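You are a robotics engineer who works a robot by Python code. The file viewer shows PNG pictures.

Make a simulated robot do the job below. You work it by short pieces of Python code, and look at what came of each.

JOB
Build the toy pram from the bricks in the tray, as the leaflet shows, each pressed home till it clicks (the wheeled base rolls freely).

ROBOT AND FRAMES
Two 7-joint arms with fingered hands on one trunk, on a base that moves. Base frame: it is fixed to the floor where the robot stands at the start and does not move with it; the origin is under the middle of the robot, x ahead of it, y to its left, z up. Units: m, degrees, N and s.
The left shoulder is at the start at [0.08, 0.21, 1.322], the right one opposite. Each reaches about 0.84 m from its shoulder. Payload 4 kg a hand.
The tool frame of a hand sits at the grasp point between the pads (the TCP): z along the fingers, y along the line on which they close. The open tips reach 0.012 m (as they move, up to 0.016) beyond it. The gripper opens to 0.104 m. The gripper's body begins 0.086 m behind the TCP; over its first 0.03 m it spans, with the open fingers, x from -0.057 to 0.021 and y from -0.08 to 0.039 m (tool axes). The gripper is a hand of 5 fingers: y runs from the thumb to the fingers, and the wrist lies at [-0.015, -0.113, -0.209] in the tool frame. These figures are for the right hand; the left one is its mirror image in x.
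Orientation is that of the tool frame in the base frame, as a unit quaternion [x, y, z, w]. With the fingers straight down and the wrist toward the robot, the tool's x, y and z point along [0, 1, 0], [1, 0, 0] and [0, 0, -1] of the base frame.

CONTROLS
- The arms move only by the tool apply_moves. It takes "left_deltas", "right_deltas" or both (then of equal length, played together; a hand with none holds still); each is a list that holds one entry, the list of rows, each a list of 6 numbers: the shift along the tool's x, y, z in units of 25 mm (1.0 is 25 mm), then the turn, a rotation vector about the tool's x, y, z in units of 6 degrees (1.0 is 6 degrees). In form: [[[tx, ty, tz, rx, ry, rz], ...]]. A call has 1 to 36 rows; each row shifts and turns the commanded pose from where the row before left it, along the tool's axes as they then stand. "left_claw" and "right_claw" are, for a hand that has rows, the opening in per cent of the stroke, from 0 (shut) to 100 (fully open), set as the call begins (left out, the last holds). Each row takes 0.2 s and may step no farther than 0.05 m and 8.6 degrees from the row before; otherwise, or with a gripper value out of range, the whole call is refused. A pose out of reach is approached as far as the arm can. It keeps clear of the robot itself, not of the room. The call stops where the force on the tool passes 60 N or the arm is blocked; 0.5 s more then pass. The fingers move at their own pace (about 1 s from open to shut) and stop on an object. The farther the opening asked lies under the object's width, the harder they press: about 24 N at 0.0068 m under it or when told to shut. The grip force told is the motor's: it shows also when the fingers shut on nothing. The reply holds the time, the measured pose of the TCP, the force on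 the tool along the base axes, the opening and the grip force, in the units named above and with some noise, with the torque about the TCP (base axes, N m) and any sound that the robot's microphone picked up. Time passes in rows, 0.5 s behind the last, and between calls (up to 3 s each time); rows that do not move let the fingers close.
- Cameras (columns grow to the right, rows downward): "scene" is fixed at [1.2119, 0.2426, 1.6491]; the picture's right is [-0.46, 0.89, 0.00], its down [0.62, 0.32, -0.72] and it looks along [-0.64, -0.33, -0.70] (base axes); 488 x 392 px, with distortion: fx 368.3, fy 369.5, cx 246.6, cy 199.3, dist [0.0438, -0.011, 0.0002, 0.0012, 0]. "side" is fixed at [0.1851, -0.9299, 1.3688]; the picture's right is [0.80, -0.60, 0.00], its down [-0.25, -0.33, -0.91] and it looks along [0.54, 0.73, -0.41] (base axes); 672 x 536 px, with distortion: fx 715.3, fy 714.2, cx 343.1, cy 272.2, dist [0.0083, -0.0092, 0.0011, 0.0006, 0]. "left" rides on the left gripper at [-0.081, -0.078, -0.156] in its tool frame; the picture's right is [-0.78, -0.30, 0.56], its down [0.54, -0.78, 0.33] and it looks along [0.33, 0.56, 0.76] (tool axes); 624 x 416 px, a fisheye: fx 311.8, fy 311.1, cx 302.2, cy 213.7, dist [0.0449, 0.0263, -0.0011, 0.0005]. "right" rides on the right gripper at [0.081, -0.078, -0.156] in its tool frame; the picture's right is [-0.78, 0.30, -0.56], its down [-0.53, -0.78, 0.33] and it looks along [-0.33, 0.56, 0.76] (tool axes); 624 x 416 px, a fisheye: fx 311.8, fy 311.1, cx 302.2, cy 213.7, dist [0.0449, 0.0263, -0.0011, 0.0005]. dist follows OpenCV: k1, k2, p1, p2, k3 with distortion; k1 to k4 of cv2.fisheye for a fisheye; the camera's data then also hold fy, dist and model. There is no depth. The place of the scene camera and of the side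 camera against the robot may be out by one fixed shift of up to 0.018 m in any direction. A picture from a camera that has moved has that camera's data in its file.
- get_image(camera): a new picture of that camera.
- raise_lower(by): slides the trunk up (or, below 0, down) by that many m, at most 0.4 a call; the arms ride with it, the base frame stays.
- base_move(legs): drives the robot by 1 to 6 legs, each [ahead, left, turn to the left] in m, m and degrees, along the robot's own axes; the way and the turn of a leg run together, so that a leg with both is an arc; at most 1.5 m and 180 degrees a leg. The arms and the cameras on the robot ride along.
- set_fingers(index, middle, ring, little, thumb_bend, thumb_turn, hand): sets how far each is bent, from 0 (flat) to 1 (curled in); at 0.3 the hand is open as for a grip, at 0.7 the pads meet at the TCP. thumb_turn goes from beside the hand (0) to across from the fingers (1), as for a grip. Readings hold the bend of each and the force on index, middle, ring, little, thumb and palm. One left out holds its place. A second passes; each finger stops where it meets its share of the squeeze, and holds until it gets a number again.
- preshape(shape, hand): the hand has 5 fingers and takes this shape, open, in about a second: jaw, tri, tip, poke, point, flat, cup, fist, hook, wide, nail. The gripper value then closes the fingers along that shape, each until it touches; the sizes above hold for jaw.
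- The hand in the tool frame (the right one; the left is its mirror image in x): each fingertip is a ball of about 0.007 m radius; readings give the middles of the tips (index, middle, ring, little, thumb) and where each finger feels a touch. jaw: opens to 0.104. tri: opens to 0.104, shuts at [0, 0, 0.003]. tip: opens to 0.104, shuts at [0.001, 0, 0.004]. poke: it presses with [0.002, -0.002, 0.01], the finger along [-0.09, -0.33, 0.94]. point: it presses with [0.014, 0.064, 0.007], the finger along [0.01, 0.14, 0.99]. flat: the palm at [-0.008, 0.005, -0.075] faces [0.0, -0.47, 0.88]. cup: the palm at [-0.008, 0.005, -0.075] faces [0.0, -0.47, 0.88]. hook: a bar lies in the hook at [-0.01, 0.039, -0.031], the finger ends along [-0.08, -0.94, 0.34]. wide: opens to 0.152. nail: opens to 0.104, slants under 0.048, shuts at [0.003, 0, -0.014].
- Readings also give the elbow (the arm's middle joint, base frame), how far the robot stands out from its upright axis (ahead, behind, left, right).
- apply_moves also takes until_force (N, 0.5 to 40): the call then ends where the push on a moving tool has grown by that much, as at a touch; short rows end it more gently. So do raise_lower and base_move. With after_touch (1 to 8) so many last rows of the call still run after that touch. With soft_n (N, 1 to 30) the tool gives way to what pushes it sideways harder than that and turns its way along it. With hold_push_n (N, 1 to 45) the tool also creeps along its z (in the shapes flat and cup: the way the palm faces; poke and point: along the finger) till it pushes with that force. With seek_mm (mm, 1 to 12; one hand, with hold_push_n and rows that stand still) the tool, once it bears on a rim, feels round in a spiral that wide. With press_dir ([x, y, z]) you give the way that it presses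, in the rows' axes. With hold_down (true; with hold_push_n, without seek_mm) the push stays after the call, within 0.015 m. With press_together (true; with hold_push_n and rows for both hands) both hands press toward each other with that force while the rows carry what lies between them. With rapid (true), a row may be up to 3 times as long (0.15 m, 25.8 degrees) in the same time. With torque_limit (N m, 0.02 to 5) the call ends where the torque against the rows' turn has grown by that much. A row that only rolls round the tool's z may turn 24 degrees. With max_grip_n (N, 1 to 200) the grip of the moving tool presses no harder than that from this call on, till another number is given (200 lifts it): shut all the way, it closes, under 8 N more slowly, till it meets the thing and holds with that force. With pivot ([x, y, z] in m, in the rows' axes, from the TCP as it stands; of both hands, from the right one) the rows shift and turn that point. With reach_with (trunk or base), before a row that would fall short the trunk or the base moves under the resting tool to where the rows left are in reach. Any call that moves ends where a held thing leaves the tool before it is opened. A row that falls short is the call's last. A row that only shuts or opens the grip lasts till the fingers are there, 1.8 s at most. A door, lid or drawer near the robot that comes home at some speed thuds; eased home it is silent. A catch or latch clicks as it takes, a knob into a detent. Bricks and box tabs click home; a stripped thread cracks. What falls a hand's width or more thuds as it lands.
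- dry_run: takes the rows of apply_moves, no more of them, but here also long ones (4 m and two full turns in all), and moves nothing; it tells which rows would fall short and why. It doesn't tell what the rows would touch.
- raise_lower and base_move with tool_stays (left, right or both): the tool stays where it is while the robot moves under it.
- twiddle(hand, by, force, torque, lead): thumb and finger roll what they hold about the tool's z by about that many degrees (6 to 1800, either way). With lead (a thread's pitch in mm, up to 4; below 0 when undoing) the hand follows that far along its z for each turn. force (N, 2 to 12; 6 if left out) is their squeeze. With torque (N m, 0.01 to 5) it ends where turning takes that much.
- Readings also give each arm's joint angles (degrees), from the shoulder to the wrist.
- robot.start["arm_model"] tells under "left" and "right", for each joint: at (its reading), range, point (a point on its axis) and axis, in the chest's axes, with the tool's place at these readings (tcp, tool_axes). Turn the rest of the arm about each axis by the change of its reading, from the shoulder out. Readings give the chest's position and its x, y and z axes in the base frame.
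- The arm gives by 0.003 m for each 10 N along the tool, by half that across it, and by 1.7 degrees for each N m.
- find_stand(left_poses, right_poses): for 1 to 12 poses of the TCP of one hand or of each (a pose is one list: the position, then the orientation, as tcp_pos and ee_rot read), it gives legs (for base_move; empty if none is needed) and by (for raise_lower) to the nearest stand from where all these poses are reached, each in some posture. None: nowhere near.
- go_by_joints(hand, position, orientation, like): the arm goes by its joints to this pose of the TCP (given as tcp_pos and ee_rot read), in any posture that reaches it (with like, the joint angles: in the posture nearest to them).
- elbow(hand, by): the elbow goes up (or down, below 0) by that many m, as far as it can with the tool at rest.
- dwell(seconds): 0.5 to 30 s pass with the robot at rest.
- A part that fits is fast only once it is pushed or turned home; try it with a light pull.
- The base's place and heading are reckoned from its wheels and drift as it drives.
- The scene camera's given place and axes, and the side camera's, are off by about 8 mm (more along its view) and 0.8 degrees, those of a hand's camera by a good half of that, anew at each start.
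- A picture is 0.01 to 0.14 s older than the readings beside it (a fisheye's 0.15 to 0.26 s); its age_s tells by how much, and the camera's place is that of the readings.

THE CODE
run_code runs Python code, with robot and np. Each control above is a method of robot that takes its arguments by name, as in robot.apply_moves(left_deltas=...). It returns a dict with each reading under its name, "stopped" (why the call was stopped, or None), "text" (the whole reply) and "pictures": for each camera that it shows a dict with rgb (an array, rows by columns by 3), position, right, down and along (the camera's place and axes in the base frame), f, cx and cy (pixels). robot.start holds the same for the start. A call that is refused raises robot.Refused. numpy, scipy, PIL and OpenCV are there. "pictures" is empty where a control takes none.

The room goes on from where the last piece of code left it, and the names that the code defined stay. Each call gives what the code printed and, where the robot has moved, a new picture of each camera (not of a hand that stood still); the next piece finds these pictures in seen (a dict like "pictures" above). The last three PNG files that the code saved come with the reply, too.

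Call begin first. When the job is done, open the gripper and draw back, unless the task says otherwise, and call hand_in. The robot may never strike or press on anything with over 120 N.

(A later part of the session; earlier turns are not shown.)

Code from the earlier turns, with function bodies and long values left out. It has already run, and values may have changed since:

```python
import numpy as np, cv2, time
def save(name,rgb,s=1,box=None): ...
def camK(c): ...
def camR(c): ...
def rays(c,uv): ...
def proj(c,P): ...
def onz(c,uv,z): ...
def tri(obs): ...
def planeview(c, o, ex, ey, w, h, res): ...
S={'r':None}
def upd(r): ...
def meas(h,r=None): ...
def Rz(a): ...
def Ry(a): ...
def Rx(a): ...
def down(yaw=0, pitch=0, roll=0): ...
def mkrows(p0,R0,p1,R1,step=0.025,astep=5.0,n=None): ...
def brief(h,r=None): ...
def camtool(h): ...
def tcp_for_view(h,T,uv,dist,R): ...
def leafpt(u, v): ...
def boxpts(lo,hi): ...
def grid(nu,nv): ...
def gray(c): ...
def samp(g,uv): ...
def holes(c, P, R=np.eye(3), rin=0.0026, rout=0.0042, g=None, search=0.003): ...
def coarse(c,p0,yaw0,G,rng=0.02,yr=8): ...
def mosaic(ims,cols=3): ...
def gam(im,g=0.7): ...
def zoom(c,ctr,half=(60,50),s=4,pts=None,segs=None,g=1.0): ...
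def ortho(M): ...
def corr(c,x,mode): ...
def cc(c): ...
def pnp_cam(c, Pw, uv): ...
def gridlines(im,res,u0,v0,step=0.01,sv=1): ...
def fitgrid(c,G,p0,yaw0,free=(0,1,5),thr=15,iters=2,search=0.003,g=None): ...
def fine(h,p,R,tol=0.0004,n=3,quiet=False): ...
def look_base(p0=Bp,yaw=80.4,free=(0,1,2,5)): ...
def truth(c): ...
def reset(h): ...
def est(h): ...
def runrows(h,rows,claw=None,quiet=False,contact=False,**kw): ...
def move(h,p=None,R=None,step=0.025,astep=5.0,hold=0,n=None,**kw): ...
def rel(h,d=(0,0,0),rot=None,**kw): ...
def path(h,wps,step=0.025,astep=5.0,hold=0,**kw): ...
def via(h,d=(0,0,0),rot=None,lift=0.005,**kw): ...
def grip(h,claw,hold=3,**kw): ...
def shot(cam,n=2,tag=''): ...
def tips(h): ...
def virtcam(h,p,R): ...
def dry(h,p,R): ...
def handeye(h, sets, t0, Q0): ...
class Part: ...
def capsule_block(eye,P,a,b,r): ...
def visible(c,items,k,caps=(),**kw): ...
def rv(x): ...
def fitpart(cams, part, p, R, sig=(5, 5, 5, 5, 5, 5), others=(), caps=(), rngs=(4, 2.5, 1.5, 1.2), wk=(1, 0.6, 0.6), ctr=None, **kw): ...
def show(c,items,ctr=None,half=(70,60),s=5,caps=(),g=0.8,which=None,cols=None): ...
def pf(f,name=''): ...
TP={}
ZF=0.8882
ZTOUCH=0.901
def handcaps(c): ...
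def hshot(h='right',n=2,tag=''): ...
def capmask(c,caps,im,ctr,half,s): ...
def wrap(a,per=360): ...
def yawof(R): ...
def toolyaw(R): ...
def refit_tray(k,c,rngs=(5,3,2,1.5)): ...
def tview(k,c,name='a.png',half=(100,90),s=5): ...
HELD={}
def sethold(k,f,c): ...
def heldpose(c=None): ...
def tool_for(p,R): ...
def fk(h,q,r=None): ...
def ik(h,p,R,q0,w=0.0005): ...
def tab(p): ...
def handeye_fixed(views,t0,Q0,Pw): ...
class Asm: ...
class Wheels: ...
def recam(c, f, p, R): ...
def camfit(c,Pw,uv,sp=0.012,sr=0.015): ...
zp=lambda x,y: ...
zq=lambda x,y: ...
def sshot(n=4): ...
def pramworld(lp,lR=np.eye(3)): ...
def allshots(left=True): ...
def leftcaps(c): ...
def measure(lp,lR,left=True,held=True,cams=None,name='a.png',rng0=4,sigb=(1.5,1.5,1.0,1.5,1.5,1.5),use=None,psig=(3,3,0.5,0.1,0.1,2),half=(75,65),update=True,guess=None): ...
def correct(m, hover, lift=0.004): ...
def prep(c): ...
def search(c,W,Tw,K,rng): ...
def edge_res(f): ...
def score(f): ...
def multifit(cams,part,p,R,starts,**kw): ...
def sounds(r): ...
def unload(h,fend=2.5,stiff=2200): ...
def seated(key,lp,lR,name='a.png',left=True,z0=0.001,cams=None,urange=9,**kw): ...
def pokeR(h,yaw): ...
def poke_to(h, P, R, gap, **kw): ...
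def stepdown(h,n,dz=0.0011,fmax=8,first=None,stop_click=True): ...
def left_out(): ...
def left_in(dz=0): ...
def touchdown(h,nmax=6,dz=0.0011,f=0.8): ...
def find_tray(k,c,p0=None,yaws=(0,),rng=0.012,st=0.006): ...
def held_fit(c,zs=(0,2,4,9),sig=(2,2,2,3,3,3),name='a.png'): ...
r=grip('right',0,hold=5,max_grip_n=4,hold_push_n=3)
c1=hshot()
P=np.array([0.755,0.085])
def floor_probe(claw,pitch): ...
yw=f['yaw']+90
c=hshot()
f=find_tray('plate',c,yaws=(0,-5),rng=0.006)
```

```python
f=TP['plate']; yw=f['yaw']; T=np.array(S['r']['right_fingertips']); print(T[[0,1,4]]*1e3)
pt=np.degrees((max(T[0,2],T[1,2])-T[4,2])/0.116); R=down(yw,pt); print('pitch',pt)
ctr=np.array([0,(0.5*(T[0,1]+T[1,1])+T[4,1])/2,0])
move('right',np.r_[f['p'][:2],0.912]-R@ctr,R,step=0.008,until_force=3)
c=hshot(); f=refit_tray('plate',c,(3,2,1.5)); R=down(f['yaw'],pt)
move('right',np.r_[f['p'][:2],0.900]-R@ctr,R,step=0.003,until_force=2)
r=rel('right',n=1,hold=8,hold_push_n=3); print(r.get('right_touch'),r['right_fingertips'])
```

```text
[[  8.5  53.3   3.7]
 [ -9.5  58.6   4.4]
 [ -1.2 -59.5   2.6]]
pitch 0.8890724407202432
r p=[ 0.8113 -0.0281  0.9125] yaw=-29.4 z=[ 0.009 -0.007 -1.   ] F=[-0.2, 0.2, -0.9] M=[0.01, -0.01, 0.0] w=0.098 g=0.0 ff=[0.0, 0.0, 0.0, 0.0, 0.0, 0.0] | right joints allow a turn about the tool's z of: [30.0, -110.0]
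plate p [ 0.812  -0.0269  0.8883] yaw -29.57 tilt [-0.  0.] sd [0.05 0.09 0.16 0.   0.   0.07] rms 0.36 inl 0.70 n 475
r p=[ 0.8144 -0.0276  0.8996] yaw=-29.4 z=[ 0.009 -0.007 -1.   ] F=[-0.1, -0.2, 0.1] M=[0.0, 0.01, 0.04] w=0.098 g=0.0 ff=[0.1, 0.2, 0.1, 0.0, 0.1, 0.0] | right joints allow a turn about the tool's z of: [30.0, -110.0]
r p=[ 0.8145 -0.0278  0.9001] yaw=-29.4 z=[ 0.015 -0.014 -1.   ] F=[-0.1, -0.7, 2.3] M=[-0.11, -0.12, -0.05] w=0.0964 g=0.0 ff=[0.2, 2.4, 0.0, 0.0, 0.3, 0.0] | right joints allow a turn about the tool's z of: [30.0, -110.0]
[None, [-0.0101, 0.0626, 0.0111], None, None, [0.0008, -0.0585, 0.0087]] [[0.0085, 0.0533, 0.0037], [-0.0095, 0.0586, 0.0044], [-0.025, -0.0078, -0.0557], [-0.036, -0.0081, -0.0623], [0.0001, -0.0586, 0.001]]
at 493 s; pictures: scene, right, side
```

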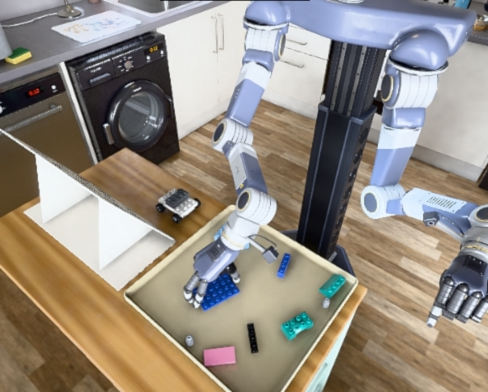

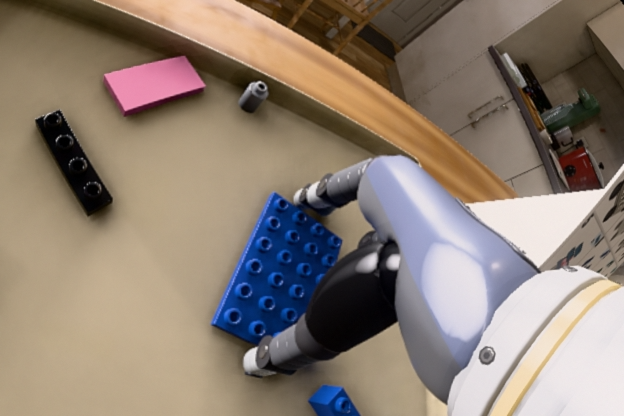

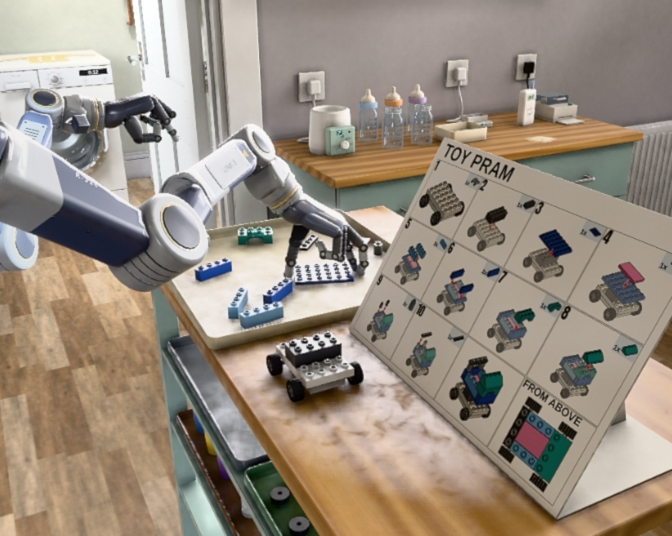

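```python
r=grip('right',80,hold=5,max_grip_n=5,hold_push_n=3); print(r.get('right_touch'),r['right_fingertips'])
c1=hshot(); f=refit_tray('plate',c1,(3,2,1.5)); sethold('plate',f,c1)
rel('right',(0,0,0.016),step=0.006,hold=1)
c=hshot(); f=held_fit(c,zs=(0,2,4,15))
```

```text
r p=[ 0.8126 -0.0275  0.8997] yaw=-29.3 z=[ 0.011 -0.01  -1.   ] F=[-0.6, 0.5, 1.2] M=[0.0, -0.04, -0.01] w=0.0926 g=4.9 ff=[1.7, 2.8, 0.1, 0.0, 4.6, 0.1] | right joints allow a turn about the tool's z of: [30.0, -110.0]
[[0.0093, 0.048, 0.0063], [-0.0094, 0.0484, 0.0062], None, None, [-0.0003, -0.0483, 0.0035]] [[0.0085, 0.0533, 0.0037], [-0.0095, 0.0528, 0.0036], [-0.0252, -0.0069, -0.0616], [-0.036, -0.0067, -0.0672], [0.0002, -0.0534, 0.0035]]
plate p [ 0.8129 -0.0292  0.8876] yaw -29.40 tilt [ 0. -0.] sd [0.06 0.1  0.17 0.   0.   0.07] rms 0.37 inl 0.69 n 412
held plate t [-1.27  0.92 12.14] long axis [-0.0013  0.9999  0.0141] up [-0.0036  0.0141 -0.9999]
r p=[ 0.8141 -0.0275  0.9159] yaw=-29.3 z=[ 0.011 -0.007 -1.   ] F=[0.9, -0.1, 0.2] M=[0.02, -0.02, 0.02] w=0.0876 g=0.1 ff=[0.0, 0.0, 0.0, 0.0, 0.1, 0.2] STOP:stopped in row 4 (right hand): the held thing left the tool; the commanded pose is now the measured one | right joints allow a turn about the tool's z of: [30.0, -110.0] / stopped in row 4 (right hand): the held thing left the tool; the commanded pose is now the measured one
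 p [ 0.8139 -0.0275  0.8915] yaw -29.95 tilt [-0.99 -1.87] sd [0.19 0.35 0.63 0.43 0.39 0.13] rms 0.28 inl 0.86 n 442
[ 54.  87.  39.  88.  83. 120.]
in tool [-0.1 -0.6 24.4] touch None tips [[8.2, 51.9, 4.9], [-8.9, 46.5, 4.1], [0.7, -45.9, 4.2]]
at 498 s; pictures: scene, right, side, a.png
```

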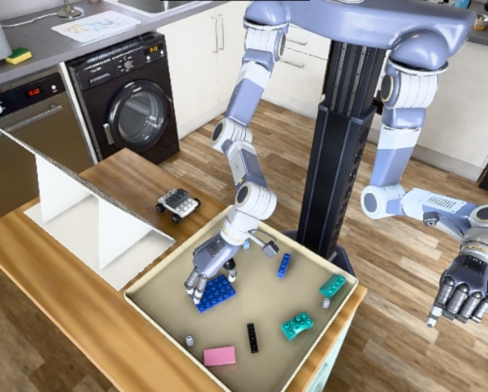

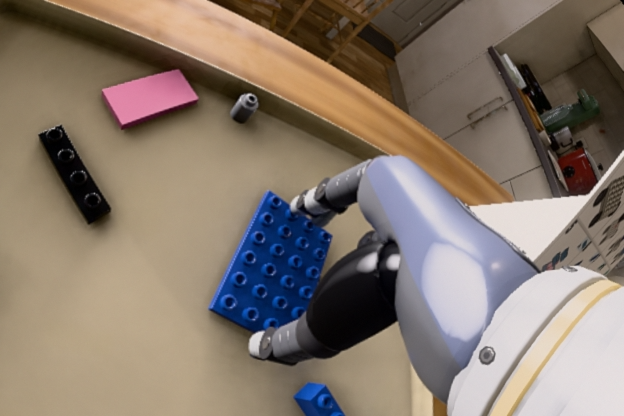

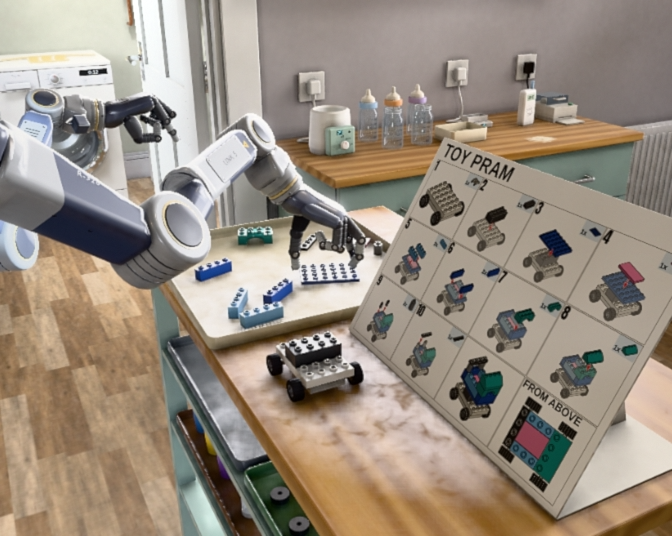

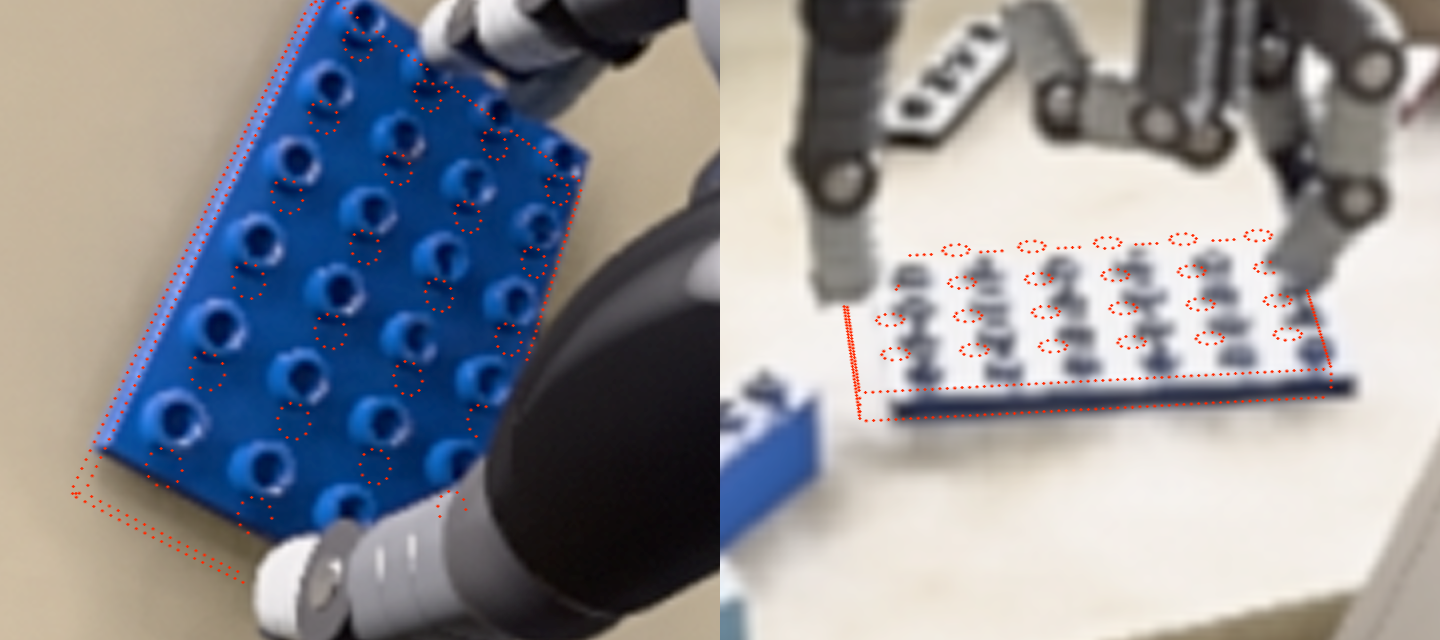

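```python
rel('right',(0,0,0.03),step=0.01,quiet=True)
upd(robot.preshape(shape='tip',hand='right')); grip('right',100,max_grip_n=200); via('right',quiet=True)
c=hshot(); f=find_tray('plate',c,TP['plate']['p'][:2]+[0.005,-0.003],rng=0.006); tview('plate',c)
T=np.array(S['r']['right_fingertips']); print(T[[0,4]]*1e3)
pt=np.degrees((T[0,2]-T[4,2])/0.116); R=down(f['yaw'],pt); print('pitch',pt)
ctr=np.array([0,(T[0,1]+T[4,1])/2,0])
move('right',np.r_[f['p'][:2],0.912]-R@ctr,R,step=0.008,until_force=3)
c=hshot(); f=refit_tray('plate',c,(3,2,1.5)); R=down(f['yaw'],pt)
move('right',np.r_[f['p'][:2],0.899]-R@ctr,R,step=0.003,until_force=2)
r=rel('right',n=1,hold=8,hold_push_n=3); print(r.get('right_touch'),r['right_fingertips'])
```

```text
r p=[ 0.8138 -0.0276  0.9463] yaw=-29.3 z=[ 0.01  -0.008 -1.   ] F=[0.1, -0.6, 0.4] M=[-0.01, 0.01, -0.03] w=0.0978 g=0.1 ff=[0.0, 0.0, 0.1, 0.0, 0.0, 0.0] | right joints allow a turn about the tool's z of: [30.0, -110.0]
plate p [ 0.8207 -0.0327  0.8884] yaw -30.01 tilt [0. 0.] sd [0.05 0.09 0.17 0.   0.   0.08] rms 0.36 inl 0.71 n 564
[[  0.5  59.1   1.7]
 [ -0.7 -60.    2.3]]
pitch -0.29635748024008096
r p=[ 0.821  -0.0323  0.9115] yaw=-30.0 z=[ 0.001  0.005 -1.   ] F=[0.0, -0.8, -0.3] M=[0.01, 0.01, 0.01] w=0.0978 g=0.2 ff=[0.0, 0.1, 0.1, 0.0, 0.0, 0.1] | right joints allow a turn about the tool's z of: [30.0, -100.0]
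plate p [ 0.8201 -0.0328  0.8881] yaw -30.06 tilt [-0.  0.] sd [0.06 0.09 0.17 0.   0.   0.07] rms 0.35 inl 0.72 n 480
r p=[ 0.8195 -0.0322  0.897 ] yaw=-30.2 z=[-0.009 -0.001 -1.   ] F=[0.8, 0.0, 0.1] M=[0.0, 0.01, -0.01] w=0.0981 g=0.1 ff=[0.3, 0.0, 0.0, 0.0, 0.0, 0.0] | right joints allow a turn about the tool's z of: [30.0, -100.0]
r p=[ 0.8224 -0.0338  0.8984] yaw=-30.2 z=[-0.001 -0.003 -1.   ] F=[1.2, -0.8, 4.3] M=[-0.05, -0.12, 0.0] w=0.0885 g=0.0 ff=[3.3, 0.1, 0.0, 0.1, 0.7, 0.0] | right joints allow a turn about the tool's z of: [30.0, -100.0]
[[0.002, 0.0581, 0.0091], None, None, None, [0.0005, -0.0572, 0.0089]] [[-0.0003, 0.0534, 0.0027], [-0.009, -0.0039, -0.0474], [-0.0252, -0.0069, -0.0545], [-0.0353, -0.0072, -0.0609], [0.0011, -0.0573, 0.0022]]
at 514 s; pictures: scene, right, side, a.png
```

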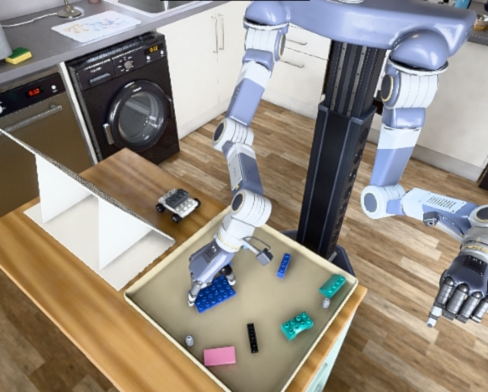

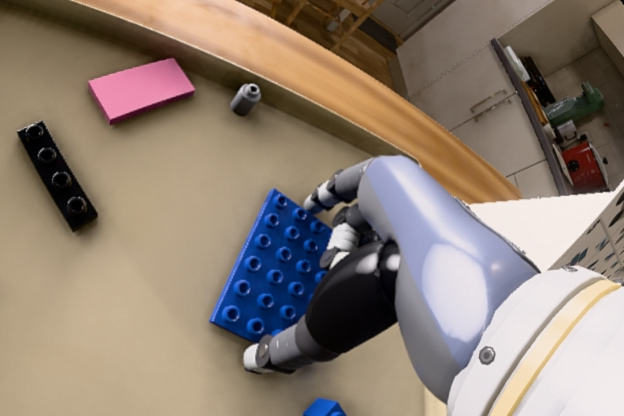

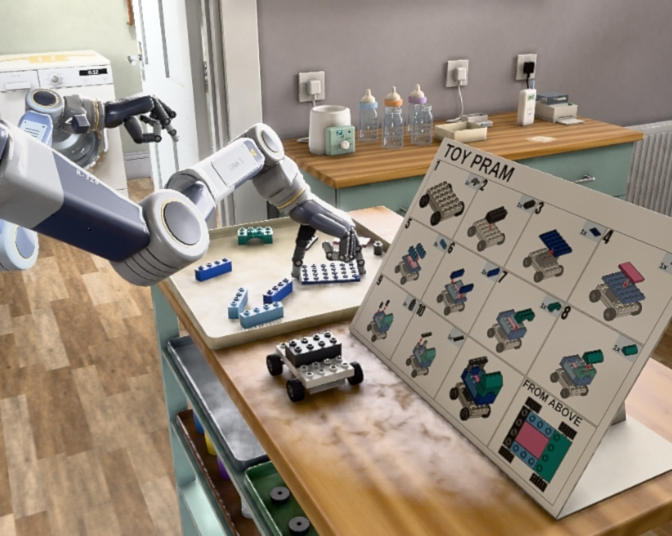

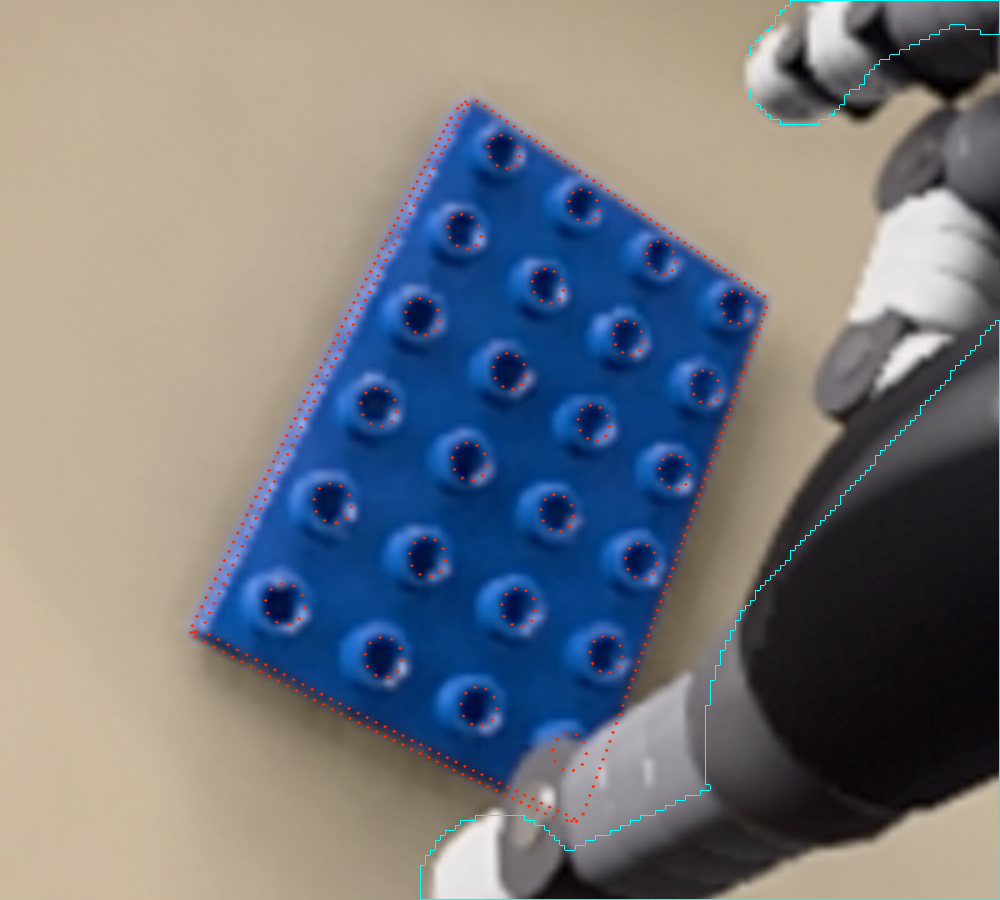

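```python
r=grip('right',80,hold=5,max_grip_n=5); print(r.get('right_touch'),r['right_fingertips'])
c1=hshot(); f=refit_tray('plate',c1,(3,2,1.5)); sethold('plate',f,c1)
for k in range(3):
    r=rel('right',(0,0,0.002),hold=1); print(r.get('right_touch'),np.array(r['right_fingertips'])[[0,4]].tolist())
    if r['stopped']: break
if not r['stopped']: r=rel('right',(0,0,0.008),step=0.004,hold=1)
c=hshot(); f=held_fit(c,zs=(0,2,4,8,12))
```

```text
r p=[ 0.8216 -0.033   0.8985] yaw=-30.1 z=[-0.001 -0.003 -1.   ] F=[-0.7, -0.7, 4.9] M=[-0.07, -0.09, -0.01] w=0.0886 g=5.1 ff=[7.6, 0.1, 0.0, 0.1, 4.9, 0.0] | right joints allow a turn about the tool's z of: [30.0, -100.0]
[[0.0011, 0.0516, 0.0062], None, None, None, [0.0001, -0.0491, 0.0047]] [[0.0, 0.052, 0.0041], [-0.0092, -0.0031, -0.0573], [-0.0247, -0.006, -0.0634], [-0.0368, -0.0064, -0.0695], [-0.0001, -0.0537, 0.0026]]
plate p [ 0.8218 -0.0331  0.8878] yaw -29.84 tilt [-0.  0.] sd [0.06 0.09 0.18 0.   0.   0.08] rms 0.37 inl 0.66 n 421
held plate t [ 0.18  0.3  10.73] long axis [0.0056 1.     0.0007] up [-0.0027  0.0007 -1.    ]
r p=[ 0.8214 -0.0333  0.8987] yaw=-30.3 z=[ 0.    -0.004 -1.   ] F=[0.2, 0.0, 2.3] M=[-0.04, -0.02, -0.07] w=0.0892 g=5.1 ff=[5.6, 0.0, 0.1, 0.1, 5.1, 0.1] | right joints allow a turn about the tool's z of: [30.0, -100.0]
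[[0.0006, 0.0479, 0.0044], None, None, None, [-0.0004, -0.0495, 0.0042]] [[0.0, 0.052, 0.0041], [-0.0001, -0.0537, 0.0026]]
r p=[ 0.8207 -0.0337  0.8986] yaw=-30.2 z=[-0.001 -0.003 -1.   ] F=[1.0, -0.1, 1.1] M=[-0.02, -0.02, -0.03] w=0.0892 g=4.9 ff=[5.3, 0.1, 0.1, 0.1, 4.6, 0.0] | right joints allow a turn about the tool's z of: [30.0, -100.0]
[[0.0005, 0.0477, 0.005], None, None, None, [0.0002, -0.0492, 0.0038]] [[0.0009, 0.0519, 0.0043], [-0.0001, -0.0537, 0.0026]]
r p=[ 0.8213 -0.0332  0.9017] yaw=-30.2 z=[-0.003 -0.002 -1.   ] F=[0.9, -1.1, 2.2] M=[0.04, 0.07, -0.02] w=0.0888 g=5.0 ff=[4.2, 0.0, 0.1, 0.1, 4.1, 0.0] | right joints allow a turn about the tool's z of: [30.0, -100.0]
[[0.0013, 0.046, 0.0039], None, None, None, [0.0, -0.0491, 0.008]] [[0.001, 0.0506, 0.004], [-0.0001, -0.0537, 0.0026]]
r p=[ 0.8201 -0.0334  0.9092] yaw=-30.3 z=[-0.005  0.001 -1.   ] F=[0.4, 0.0, 2.1] M=[0.03, 0.05, 0.01] w=0.0803 g=2.7 ff=[2.8, 0.0, 0.1, 0.1, 3.0, 0.1] | right joints allow a turn about the tool's z of: [30.0, -100.0]
 p [ 0.8208 -0.0344  0.8864] yaw -30.47 tilt [-4.98 -2.44] sd [0.15 0.33 0.68 0.51 0.62 0.2 ] rms 0.25 inl 0.84 n 432
[ 74. 115. 110.  55.  73. 129.  89.]
in tool [-0.9  0.2 23.7] touch [[0.0005, 0.0413, 0.005], None, None, None, [-0.0008, -0.046, 0.0085]] tips [[0.0, 46.6, 4.3], [-9.0, -4.9, -52.1], [0.1, -46.9, 2.9]]
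at 522 s; pictures: scene, right, side, a.png
```

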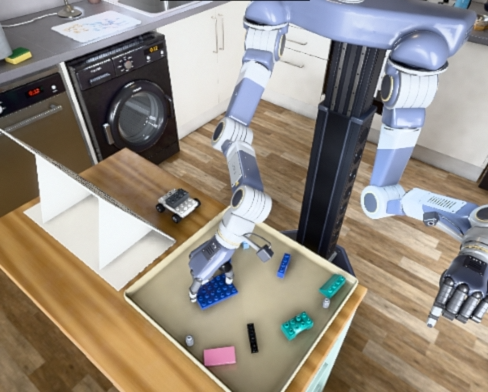

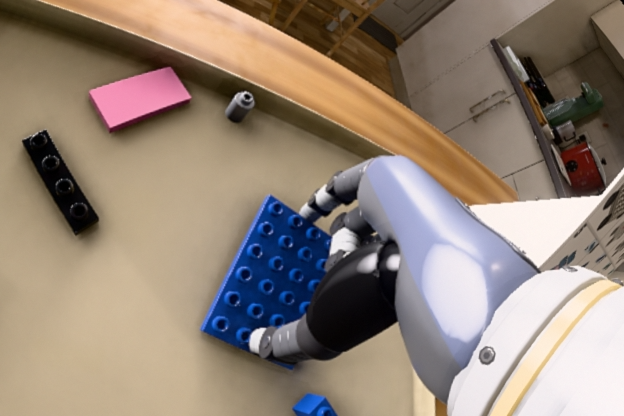

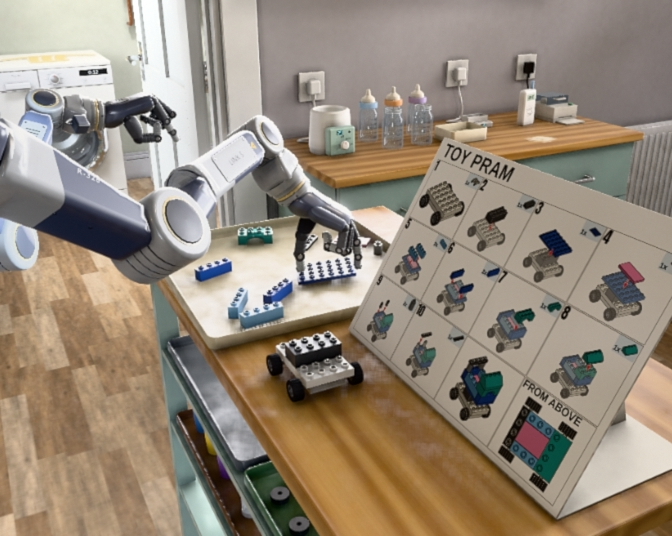

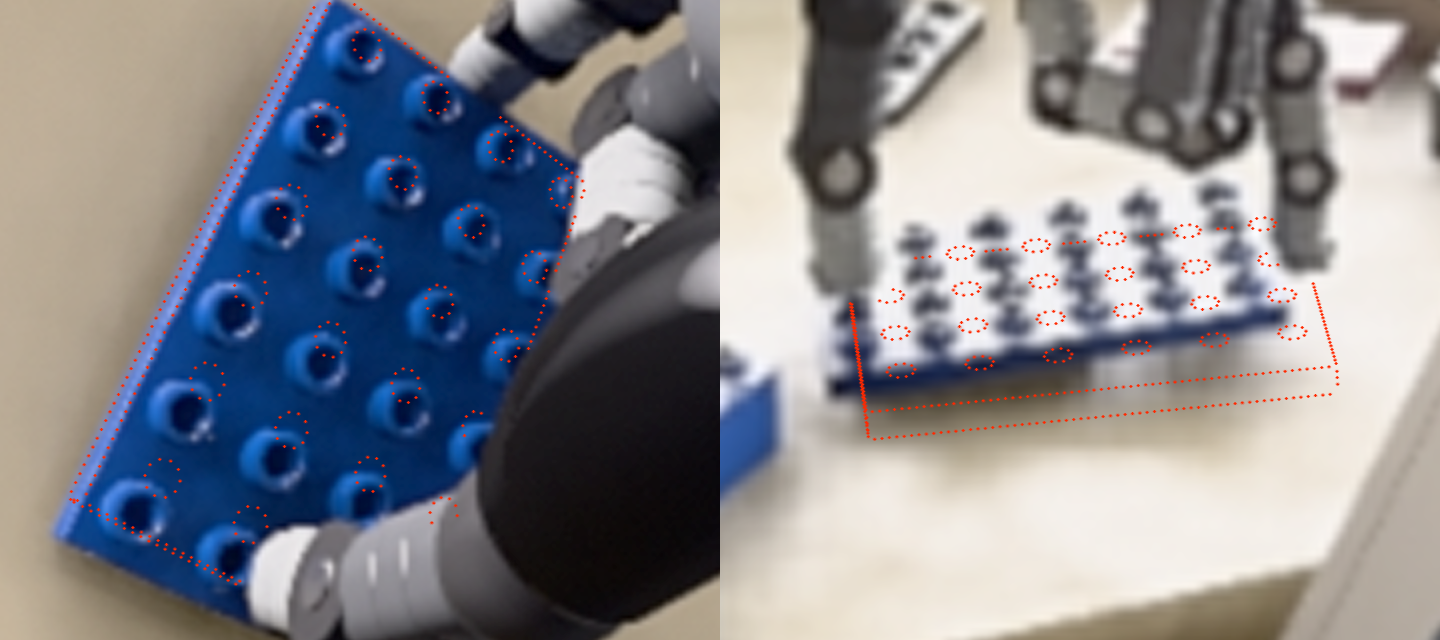

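```python
grip('right',86,hold=3,max_grip_n=200)
rel('right',(0,0,0.035),step=0.008,quiet=True); grip('right',100); via('right',quiet=True)
c=hshot(); f=find_tray('plate',c,TP['plate']['p'][:2]+[-0.004,0.002],rng=0.006); tview('plate',c)
T=np.array(S['r']['right_fingertips']); print(T[[0,4]]*1e3)
pt=1.0; R=down(f['yaw'],pt)
ctr=np.array([0,(T[0,1]+T[4,1])/2,0])
move('right',np.r_[f['p'][:2],0.912]-R@ctr,R,step=0.008,until_force=3)
c=hshot(); f=refit_tray('plate',c,(3,2,1.5)); R=down(f['yaw'],pt)
move('right',np.r_[f['p'][:2],0.9005]-R@ctr,R,step=0.003,until_force=2)
r=grip('right',94,quiet=True); print(np.array(r['right_fingertips'])[[0,4]].tolist())
for k in range(4):
    r=rel('right',(0,0,-0.0011),hold=2,quiet=True); print(r['right_tcp_pos'],r['right_mean force'],r['right_finger forces'],r.get('right_touch'),np.array(r['right_fingertips'])[[0,4]].tolist())
    if r['right_mean force'][2]>1.8: break
```

```text
r p=[ 0.8205 -0.0332  0.9093] yaw=-30.3 z=[-0.004 -0.    -1.   ] F=[-0.1, -0.2, 0.6] M=[-0.01, -0.02, 0.01] w=0.0889 g=0.0 ff=[0.0, 0.0, 0.0, 0.1, 0.0, 0.0] | right joints allow a turn about the tool's z of: [30.0, -100.0]
r p=[ 0.819  -0.0325  0.9439] yaw=-30.3 z=[-0.004 -0.    -1.   ] F=[1.2, 0.1, 0.0] M=[0.04, -0.01, -0.02] w=0.0974 g=0.0 ff=[0.0, 0.0, 0.1, 0.0, 0.1, 0.1] | right joints allow a turn about the tool's z of: [30.0, -110.0]
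plate p [ 0.814  -0.0295  0.8881] yaw -29.69 tilt [0. 0.] sd [0.05 0.09 0.17 0.   0.   0.08] rms 0.37 inl 0.63 n 521
[[  0.1  56.9   2.7]
 [  0.  -60.5   2.1]]
r p=[ 0.8147 -0.0289  0.9115] yaw=-29.7 z=[ 0.01  -0.006 -1.   ] F=[-0.4, 0.4, 0.2] M=[-0.01, 0.04, 0.05] w=0.0974 g=0.1 ff=[0.0, 0.0, 0.1, 0.0, 0.1, 0.1] | right joints allow a turn about the tool's z of: [30.0, -110.0]
plate p [ 0.8146 -0.0299  0.8882] yaw -29.63 tilt [-0.  0.] sd [0.06 0.09 0.16 0.   0.   0.07] rms 0.36 inl 0.70 n 480
r p=[ 0.8155 -0.0303  0.8995] yaw=-29.7 z=[ 0.01  -0.006 -1.   ] F=[-1.1, 0.5, -0.4] M=[-0.01, -0.01, 0.0] w=0.0974 g=0.0 ff=[0.0, 0.0, 0.1, 0.1, 0.0, 0.1] | right joints allow a turn about the tool's z of: [30.0, -110.0]
[[-0.0001, 0.0553, 0.0034], [0.0004, -0.0566, 0.0022]]
[0.817, -0.0309, 0.9001] [-0.1, 0.36, 0.64] [0.1, 0.1, 0.0, 0.1, 0.9, 0.0] [None, None, None, None, [-0.0002, -0.0569, 0.0091]] [[-0.0001, 0.0553, 0.0034], [0.0004, -0.0566, 0.0022]]
[0.8172, -0.0304, 0.899] [-0.02, 0.07, 1.51] [0.4, 0.0, 0.0, 0.1, 1.5, 0.0] [None, None, None, None, [0.0003, -0.0565, 0.0094]] [[-0.0001, 0.0553, 0.0034], [0.0004, -0.0566, 0.0022]]
[0.8171, -0.0301, 0.8984] [-0.82, -0.18, 3.06] [0.3, 0.1, 0.0, 0.0, 3.0, 0.0] [[0.0004, 0.0561, 0.0096], None, None, None, [0.0023, -0.0597, 0.0086]] [[-0.0007, 0.0562, 0.0034], [0.0003, -0.0564, 0.002]]
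at 543 s; pictures: scene, right, side, a.png
```

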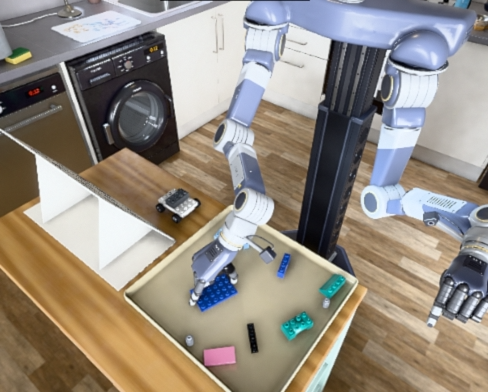

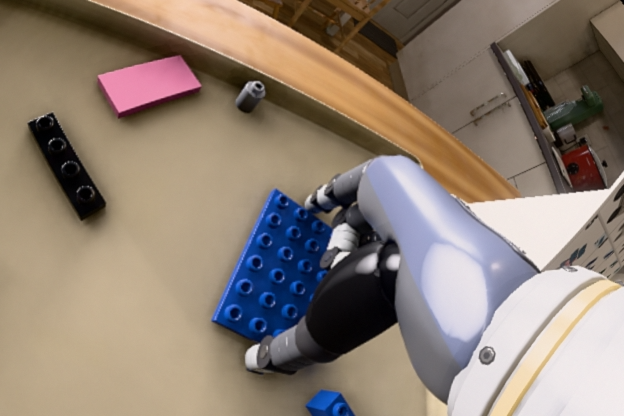

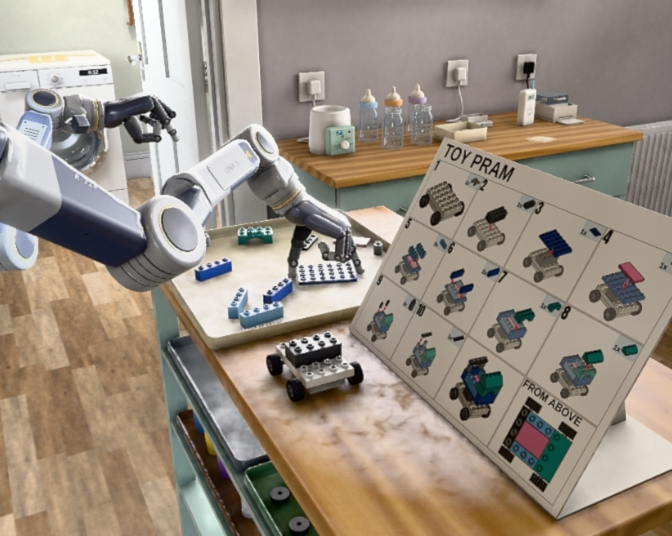

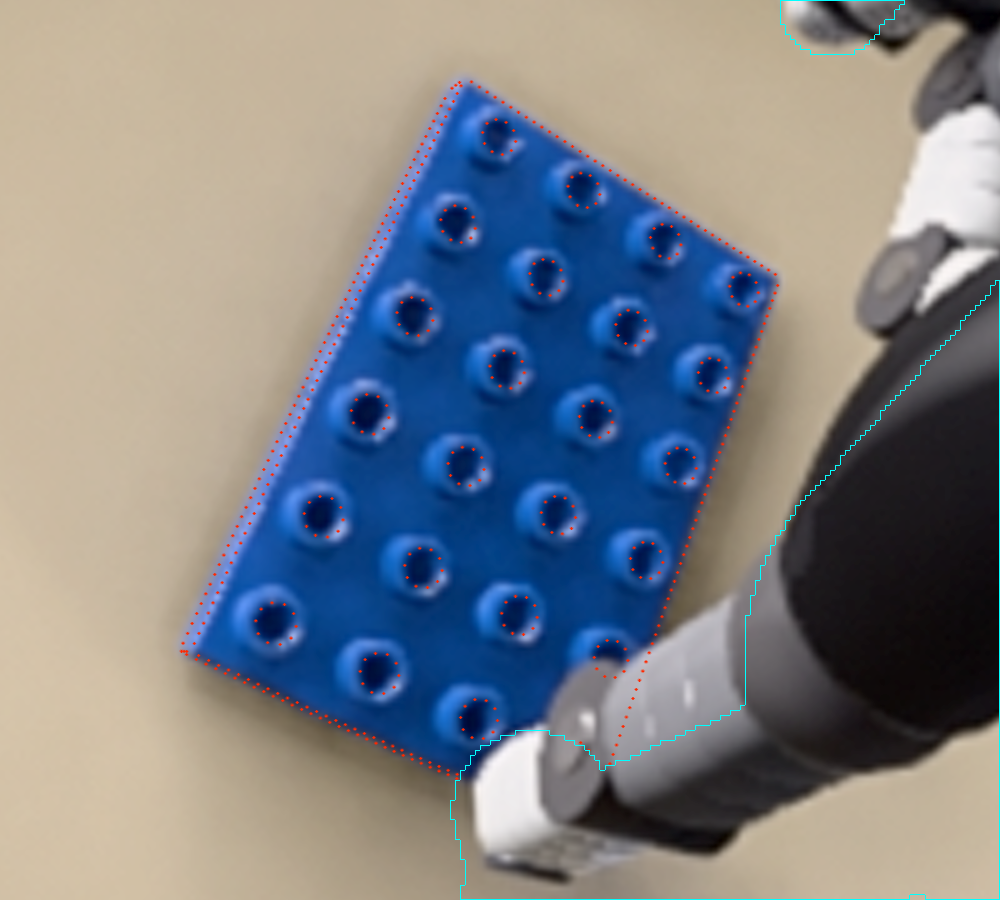

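```python
r=grip('right',80,hold=5,max_grip_n=5); print(r.get('right_touch'),np.array(r['right_fingertips'])[[0,4]].tolist())
c1=hshot(); f=refit_tray('plate',c1,(3,2,1.5)); sethold('plate',f,c1)
for k in range(4):
    r=rel('right',(0,0,0.002),hold=1); print(r.get('right_touch'),np.array(r['right_fingertips'])[[0,4]].tolist())
    if r['stopped']: break
if not r['stopped']: r=rel('right',(0,0,0.008),step=0.004,hold=1)
c=hshot(); f=held_fit(c,zs=(0,2,4,8,12))
```

```text
r p=[ 0.816  -0.0298  0.8984] yaw=-29.6 z=[ 0.01  -0.006 -1.   ] F=[-1.3, 0.7, 4.4] M=[0.02, 0.02, -0.03] w=0.0935 g=5.3 ff=[4.8, 0.1, 0.0, 0.1, 6.5, 0.0] | right joints allow a turn about the tool's z of: [30.0, -110.0]
[[-0.0001, 0.0485, 0.0053], None, None, None, [0.0001, -0.0497, 0.0053]] [[0.0002, 0.0523, 0.0037], [0.0001, -0.0535, 0.0029]]
plate p [ 0.8158 -0.0309  0.8873] yaw -29.75 tilt [0. 0.] sd [0.06 0.1  0.18 0.   0.   0.08] rms 0.37 inl 0.67 n 413
held plate t [-1.1   0.24 11.  ] long axis [-0.0028  0.9999  0.0117] up [ 0.0002  0.0117 -0.9999]
r p=[ 0.8159 -0.0301  0.8988] yaw=-29.6 z=[ 0.01  -0.006 -1.   ] F=[-0.5, 1.0, 2.3] M=[0.03, -0.01, 0.01] w=0.0936 g=5.7 ff=[4.6, 0.0, 0.0, 0.0, 5.6, 0.1] | right joints allow a turn about the tool's z of: [30.0, -110.0]
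[[0.0006, 0.0474, 0.0052], None, None, None, [0.0006, -0.0493, 0.0051]] [[0.0002, 0.0523, 0.0037], [0.0001, -0.0535, 0.0029]]
r p=[ 0.8168 -0.0306  0.9009] yaw=-29.7 z=[ 0.01  -0.006 -1.   ] F=[-1.0, 0.7, -0.6] M=[0.0, -0.06, 0.0] w=0.0936 g=5.4 ff=[4.7, 0.0, 0.1, 0.0, 4.8, 0.0] | right joints allow a turn about the tool's z of: [30.0, -110.0]
[[0.0003, 0.0473, 0.006], None, None, None, [0.0002, -0.048, 0.0045]] [[0.0002, 0.0523, 0.0037], [0.0012, -0.0529, 0.0014]]
r p=[ 0.817  -0.0303  0.9035] yaw=-29.7 z=[ 0.013 -0.006 -1.   ] F=[-1.4, -0.8, 2.7] M=[-0.07, -0.09, 0.0] w=0.0931 g=5.2 ff=[4.4, 0.0, 0.0, 0.0, 5.0, 0.0] | right joints allow a turn about the tool's z of: [30.0, -110.0]
[[-0.0003, 0.0488, 0.0072], None, None, None, [0.0006, -0.0459, 0.0038]] [[0.0002, 0.0523, 0.0037], [0.0007, -0.0515, 0.003]]
r p=[ 0.8163 -0.0311  0.9045] yaw=-29.7 z=[ 0.014 -0.008 -1.   ] F=[-0.4, -0.9, 2.7] M=[-0.03, -0.12, 0.01] w=0.0917 g=4.7 ff=[5.2, 0.0, 0.0, 0.1, 4.6, 0.0] | right joints allow a turn about the tool's z of: [30.0, -110.0]
[[0.0013, 0.0464, 0.0079], None, None, None, [0.0, -0.0458, 0.0028]] [[-0.0006, 0.048, 0.0054], [0.0007, -0.0515, 0.003]]
r p=[ 0.8161 -0.0301  0.9125] yaw=-29.7 z=[ 0.01  -0.006 -1.   ] F=[-0.1, -0.1, 1.1] M=[-0.01, -0.01, 0.02] w=0.0896 g=0.1 ff=[0.0, 0.0, 0.0, 0.0, 0.0, 0.0] STOP:stopped in row 3 (right hand): the held thing left the tool; the commanded pose is now the measured one | right joints allow a turn about the tool's z of: [30.0, -110.0] / stopped in row 3 (right hand): the held thing left the tool; the commanded pose is now the measured one
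 p [ 0.8173 -0.0347  0.8858] yaw -29.82 tilt [6.24 9.66] sd [0.25 0.38 0.73 0.66 0.61 0.17] rms 0.30 inl 0.84 n 436
[52. 50. 52. 57. 56. 80. 80.]
in tool [-3.4  3.1 26.8] touch None tips [[0.0, 45.7, 5.8], [-8.3, -4.3, -47.1], [0.2, -48.9, 3.4]]
at 550 s; pictures: scene, right, side, a.png
```

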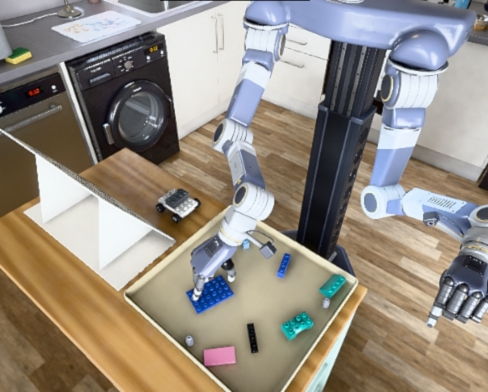

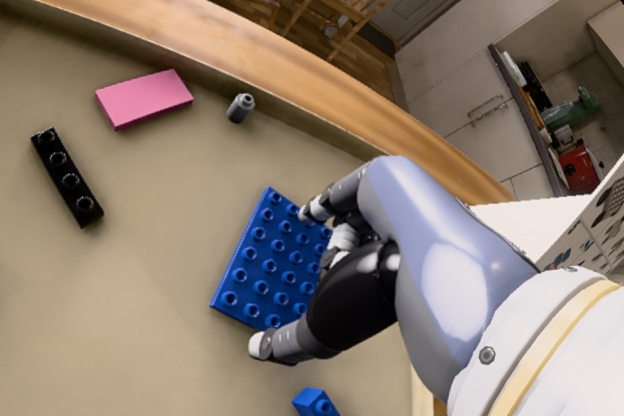

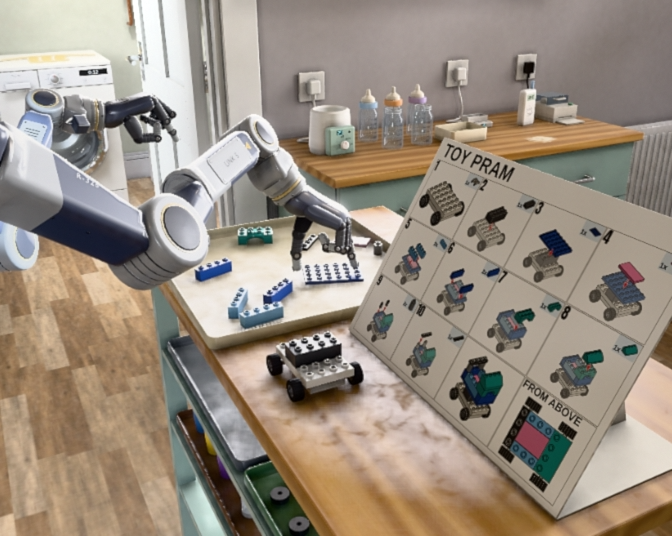

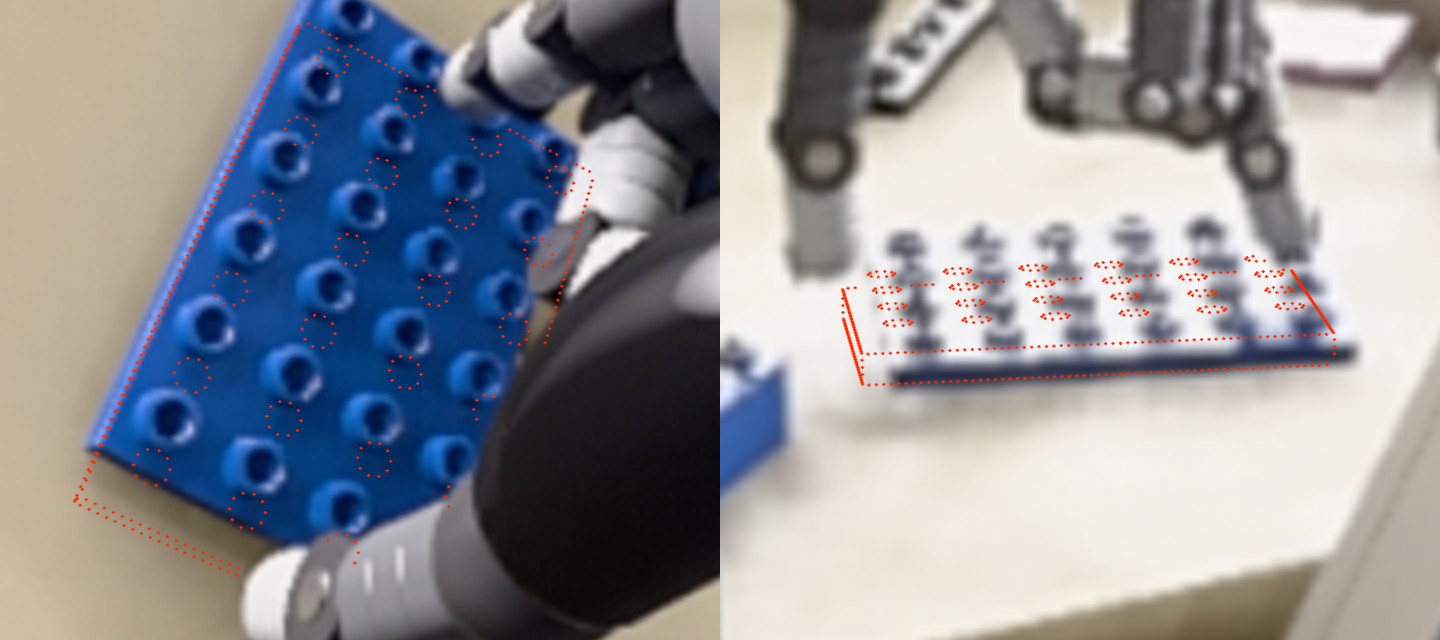

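```python
rel('right',(0,0,0.03),step=0.01,quiet=True); grip('right',100,max_grip_n=200,quiet=True)
c=hshot(); f=find_tray('plate',c,TP['plate']['p'][:2]+[0.006,-0.003],rng=0.006)
upd(robot.preshape(shape='nail',hand='right'))
yw=f['yaw']+45
move('right',np.r_[f['p'][:2],0.925],down(yw),claw=30,hold=4,step=0.01); via('right',quiet=True)
def handcaps(c):
    T=c['tips']; sx=1 if c['cam']=='right' else -1; out=[]
    nail=T[4][2]<-0.009
    for i in (0,1):
        t=T[i]
        if t[2]<-0.03: continue
        dip=t+([0,0.015,-0.003] if nail else [0,0.008,-0.012]); pip=np.array([t[0],0.5*t[1]+0.039,-0.039]) if nail else np.array([t[0],0.55*t[1]+0.033,-0.032]); mcp=np.array([sx*(0.006-0.017*i),0.028,-0.08])
        out+=[(t,dip,0.0082),(dip,pip,0.009),(pip,mcp,0.0105)]
    t=T[4]
    ip=t+([0,-0.022,-0.003] if nail else [0,-0.008*np.clip((0.06+t[1])/0.03,0,1.3),-0.016]); mc=np.array([0,0.55*t[1]-(0.028 if nail else 0.023),-0.05]); b1=np.array([0,0.35*t[1]-(0.025 if nail else 0.021),-0.066]); b2=np.array([0,-0.016,-0.095])
    out+=[(t,ip,0.0093),(ip,mc,0.011),(b1,b2,0.02)]
    if T[1][2]<-0.03: out+=[(T[1],T[1]+[0,0.012,0.016],0.008),(T[1]+[0,0.012,0.016],T[1]+[0,0.04,0.016],0.009)]
    return [(c['tp']+c['tR']@a,c['tp']+c['tR']@b,r) for a,b,r in out]
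c=hshot(); f=refit_tray('plate',c); tview('plate',c); print(c['tips'][[0,4]]*1e3)
```

```text
plate p [ 0.8237 -0.0347  0.8877] yaw -29.69 tilt [0. 0.] sd [0.05 0.09 0.17 0.   0.   0.08] rms 0.37 inl 0.70 n 564
r p=[ 0.825  -0.035   0.9238] yaw=15.2 z=[-0.001 -0.002 -1.   ] F=[-0.5, 0.6, 0.7] M=[-0.02, 0.02, -0.01] w=0.0309 g=0.1 ff=[0.0, 0.0, 0.0, 0.1, 0.0, 0.1] | right joints allow a turn about the tool's z of: [70.0, -60.0]
plate p [ 0.8252 -0.0343  0.8876] yaw -29.61 tilt [-0.  0.] sd [0.09 0.06 0.21 0.   0.   0.09] rms 0.36 inl 0.78 n 364
[[  1.8  22.8 -13.8]
 [  2.5 -23.7 -14.5]]
at 566 s; pictures: scene, right, side, a.png
```

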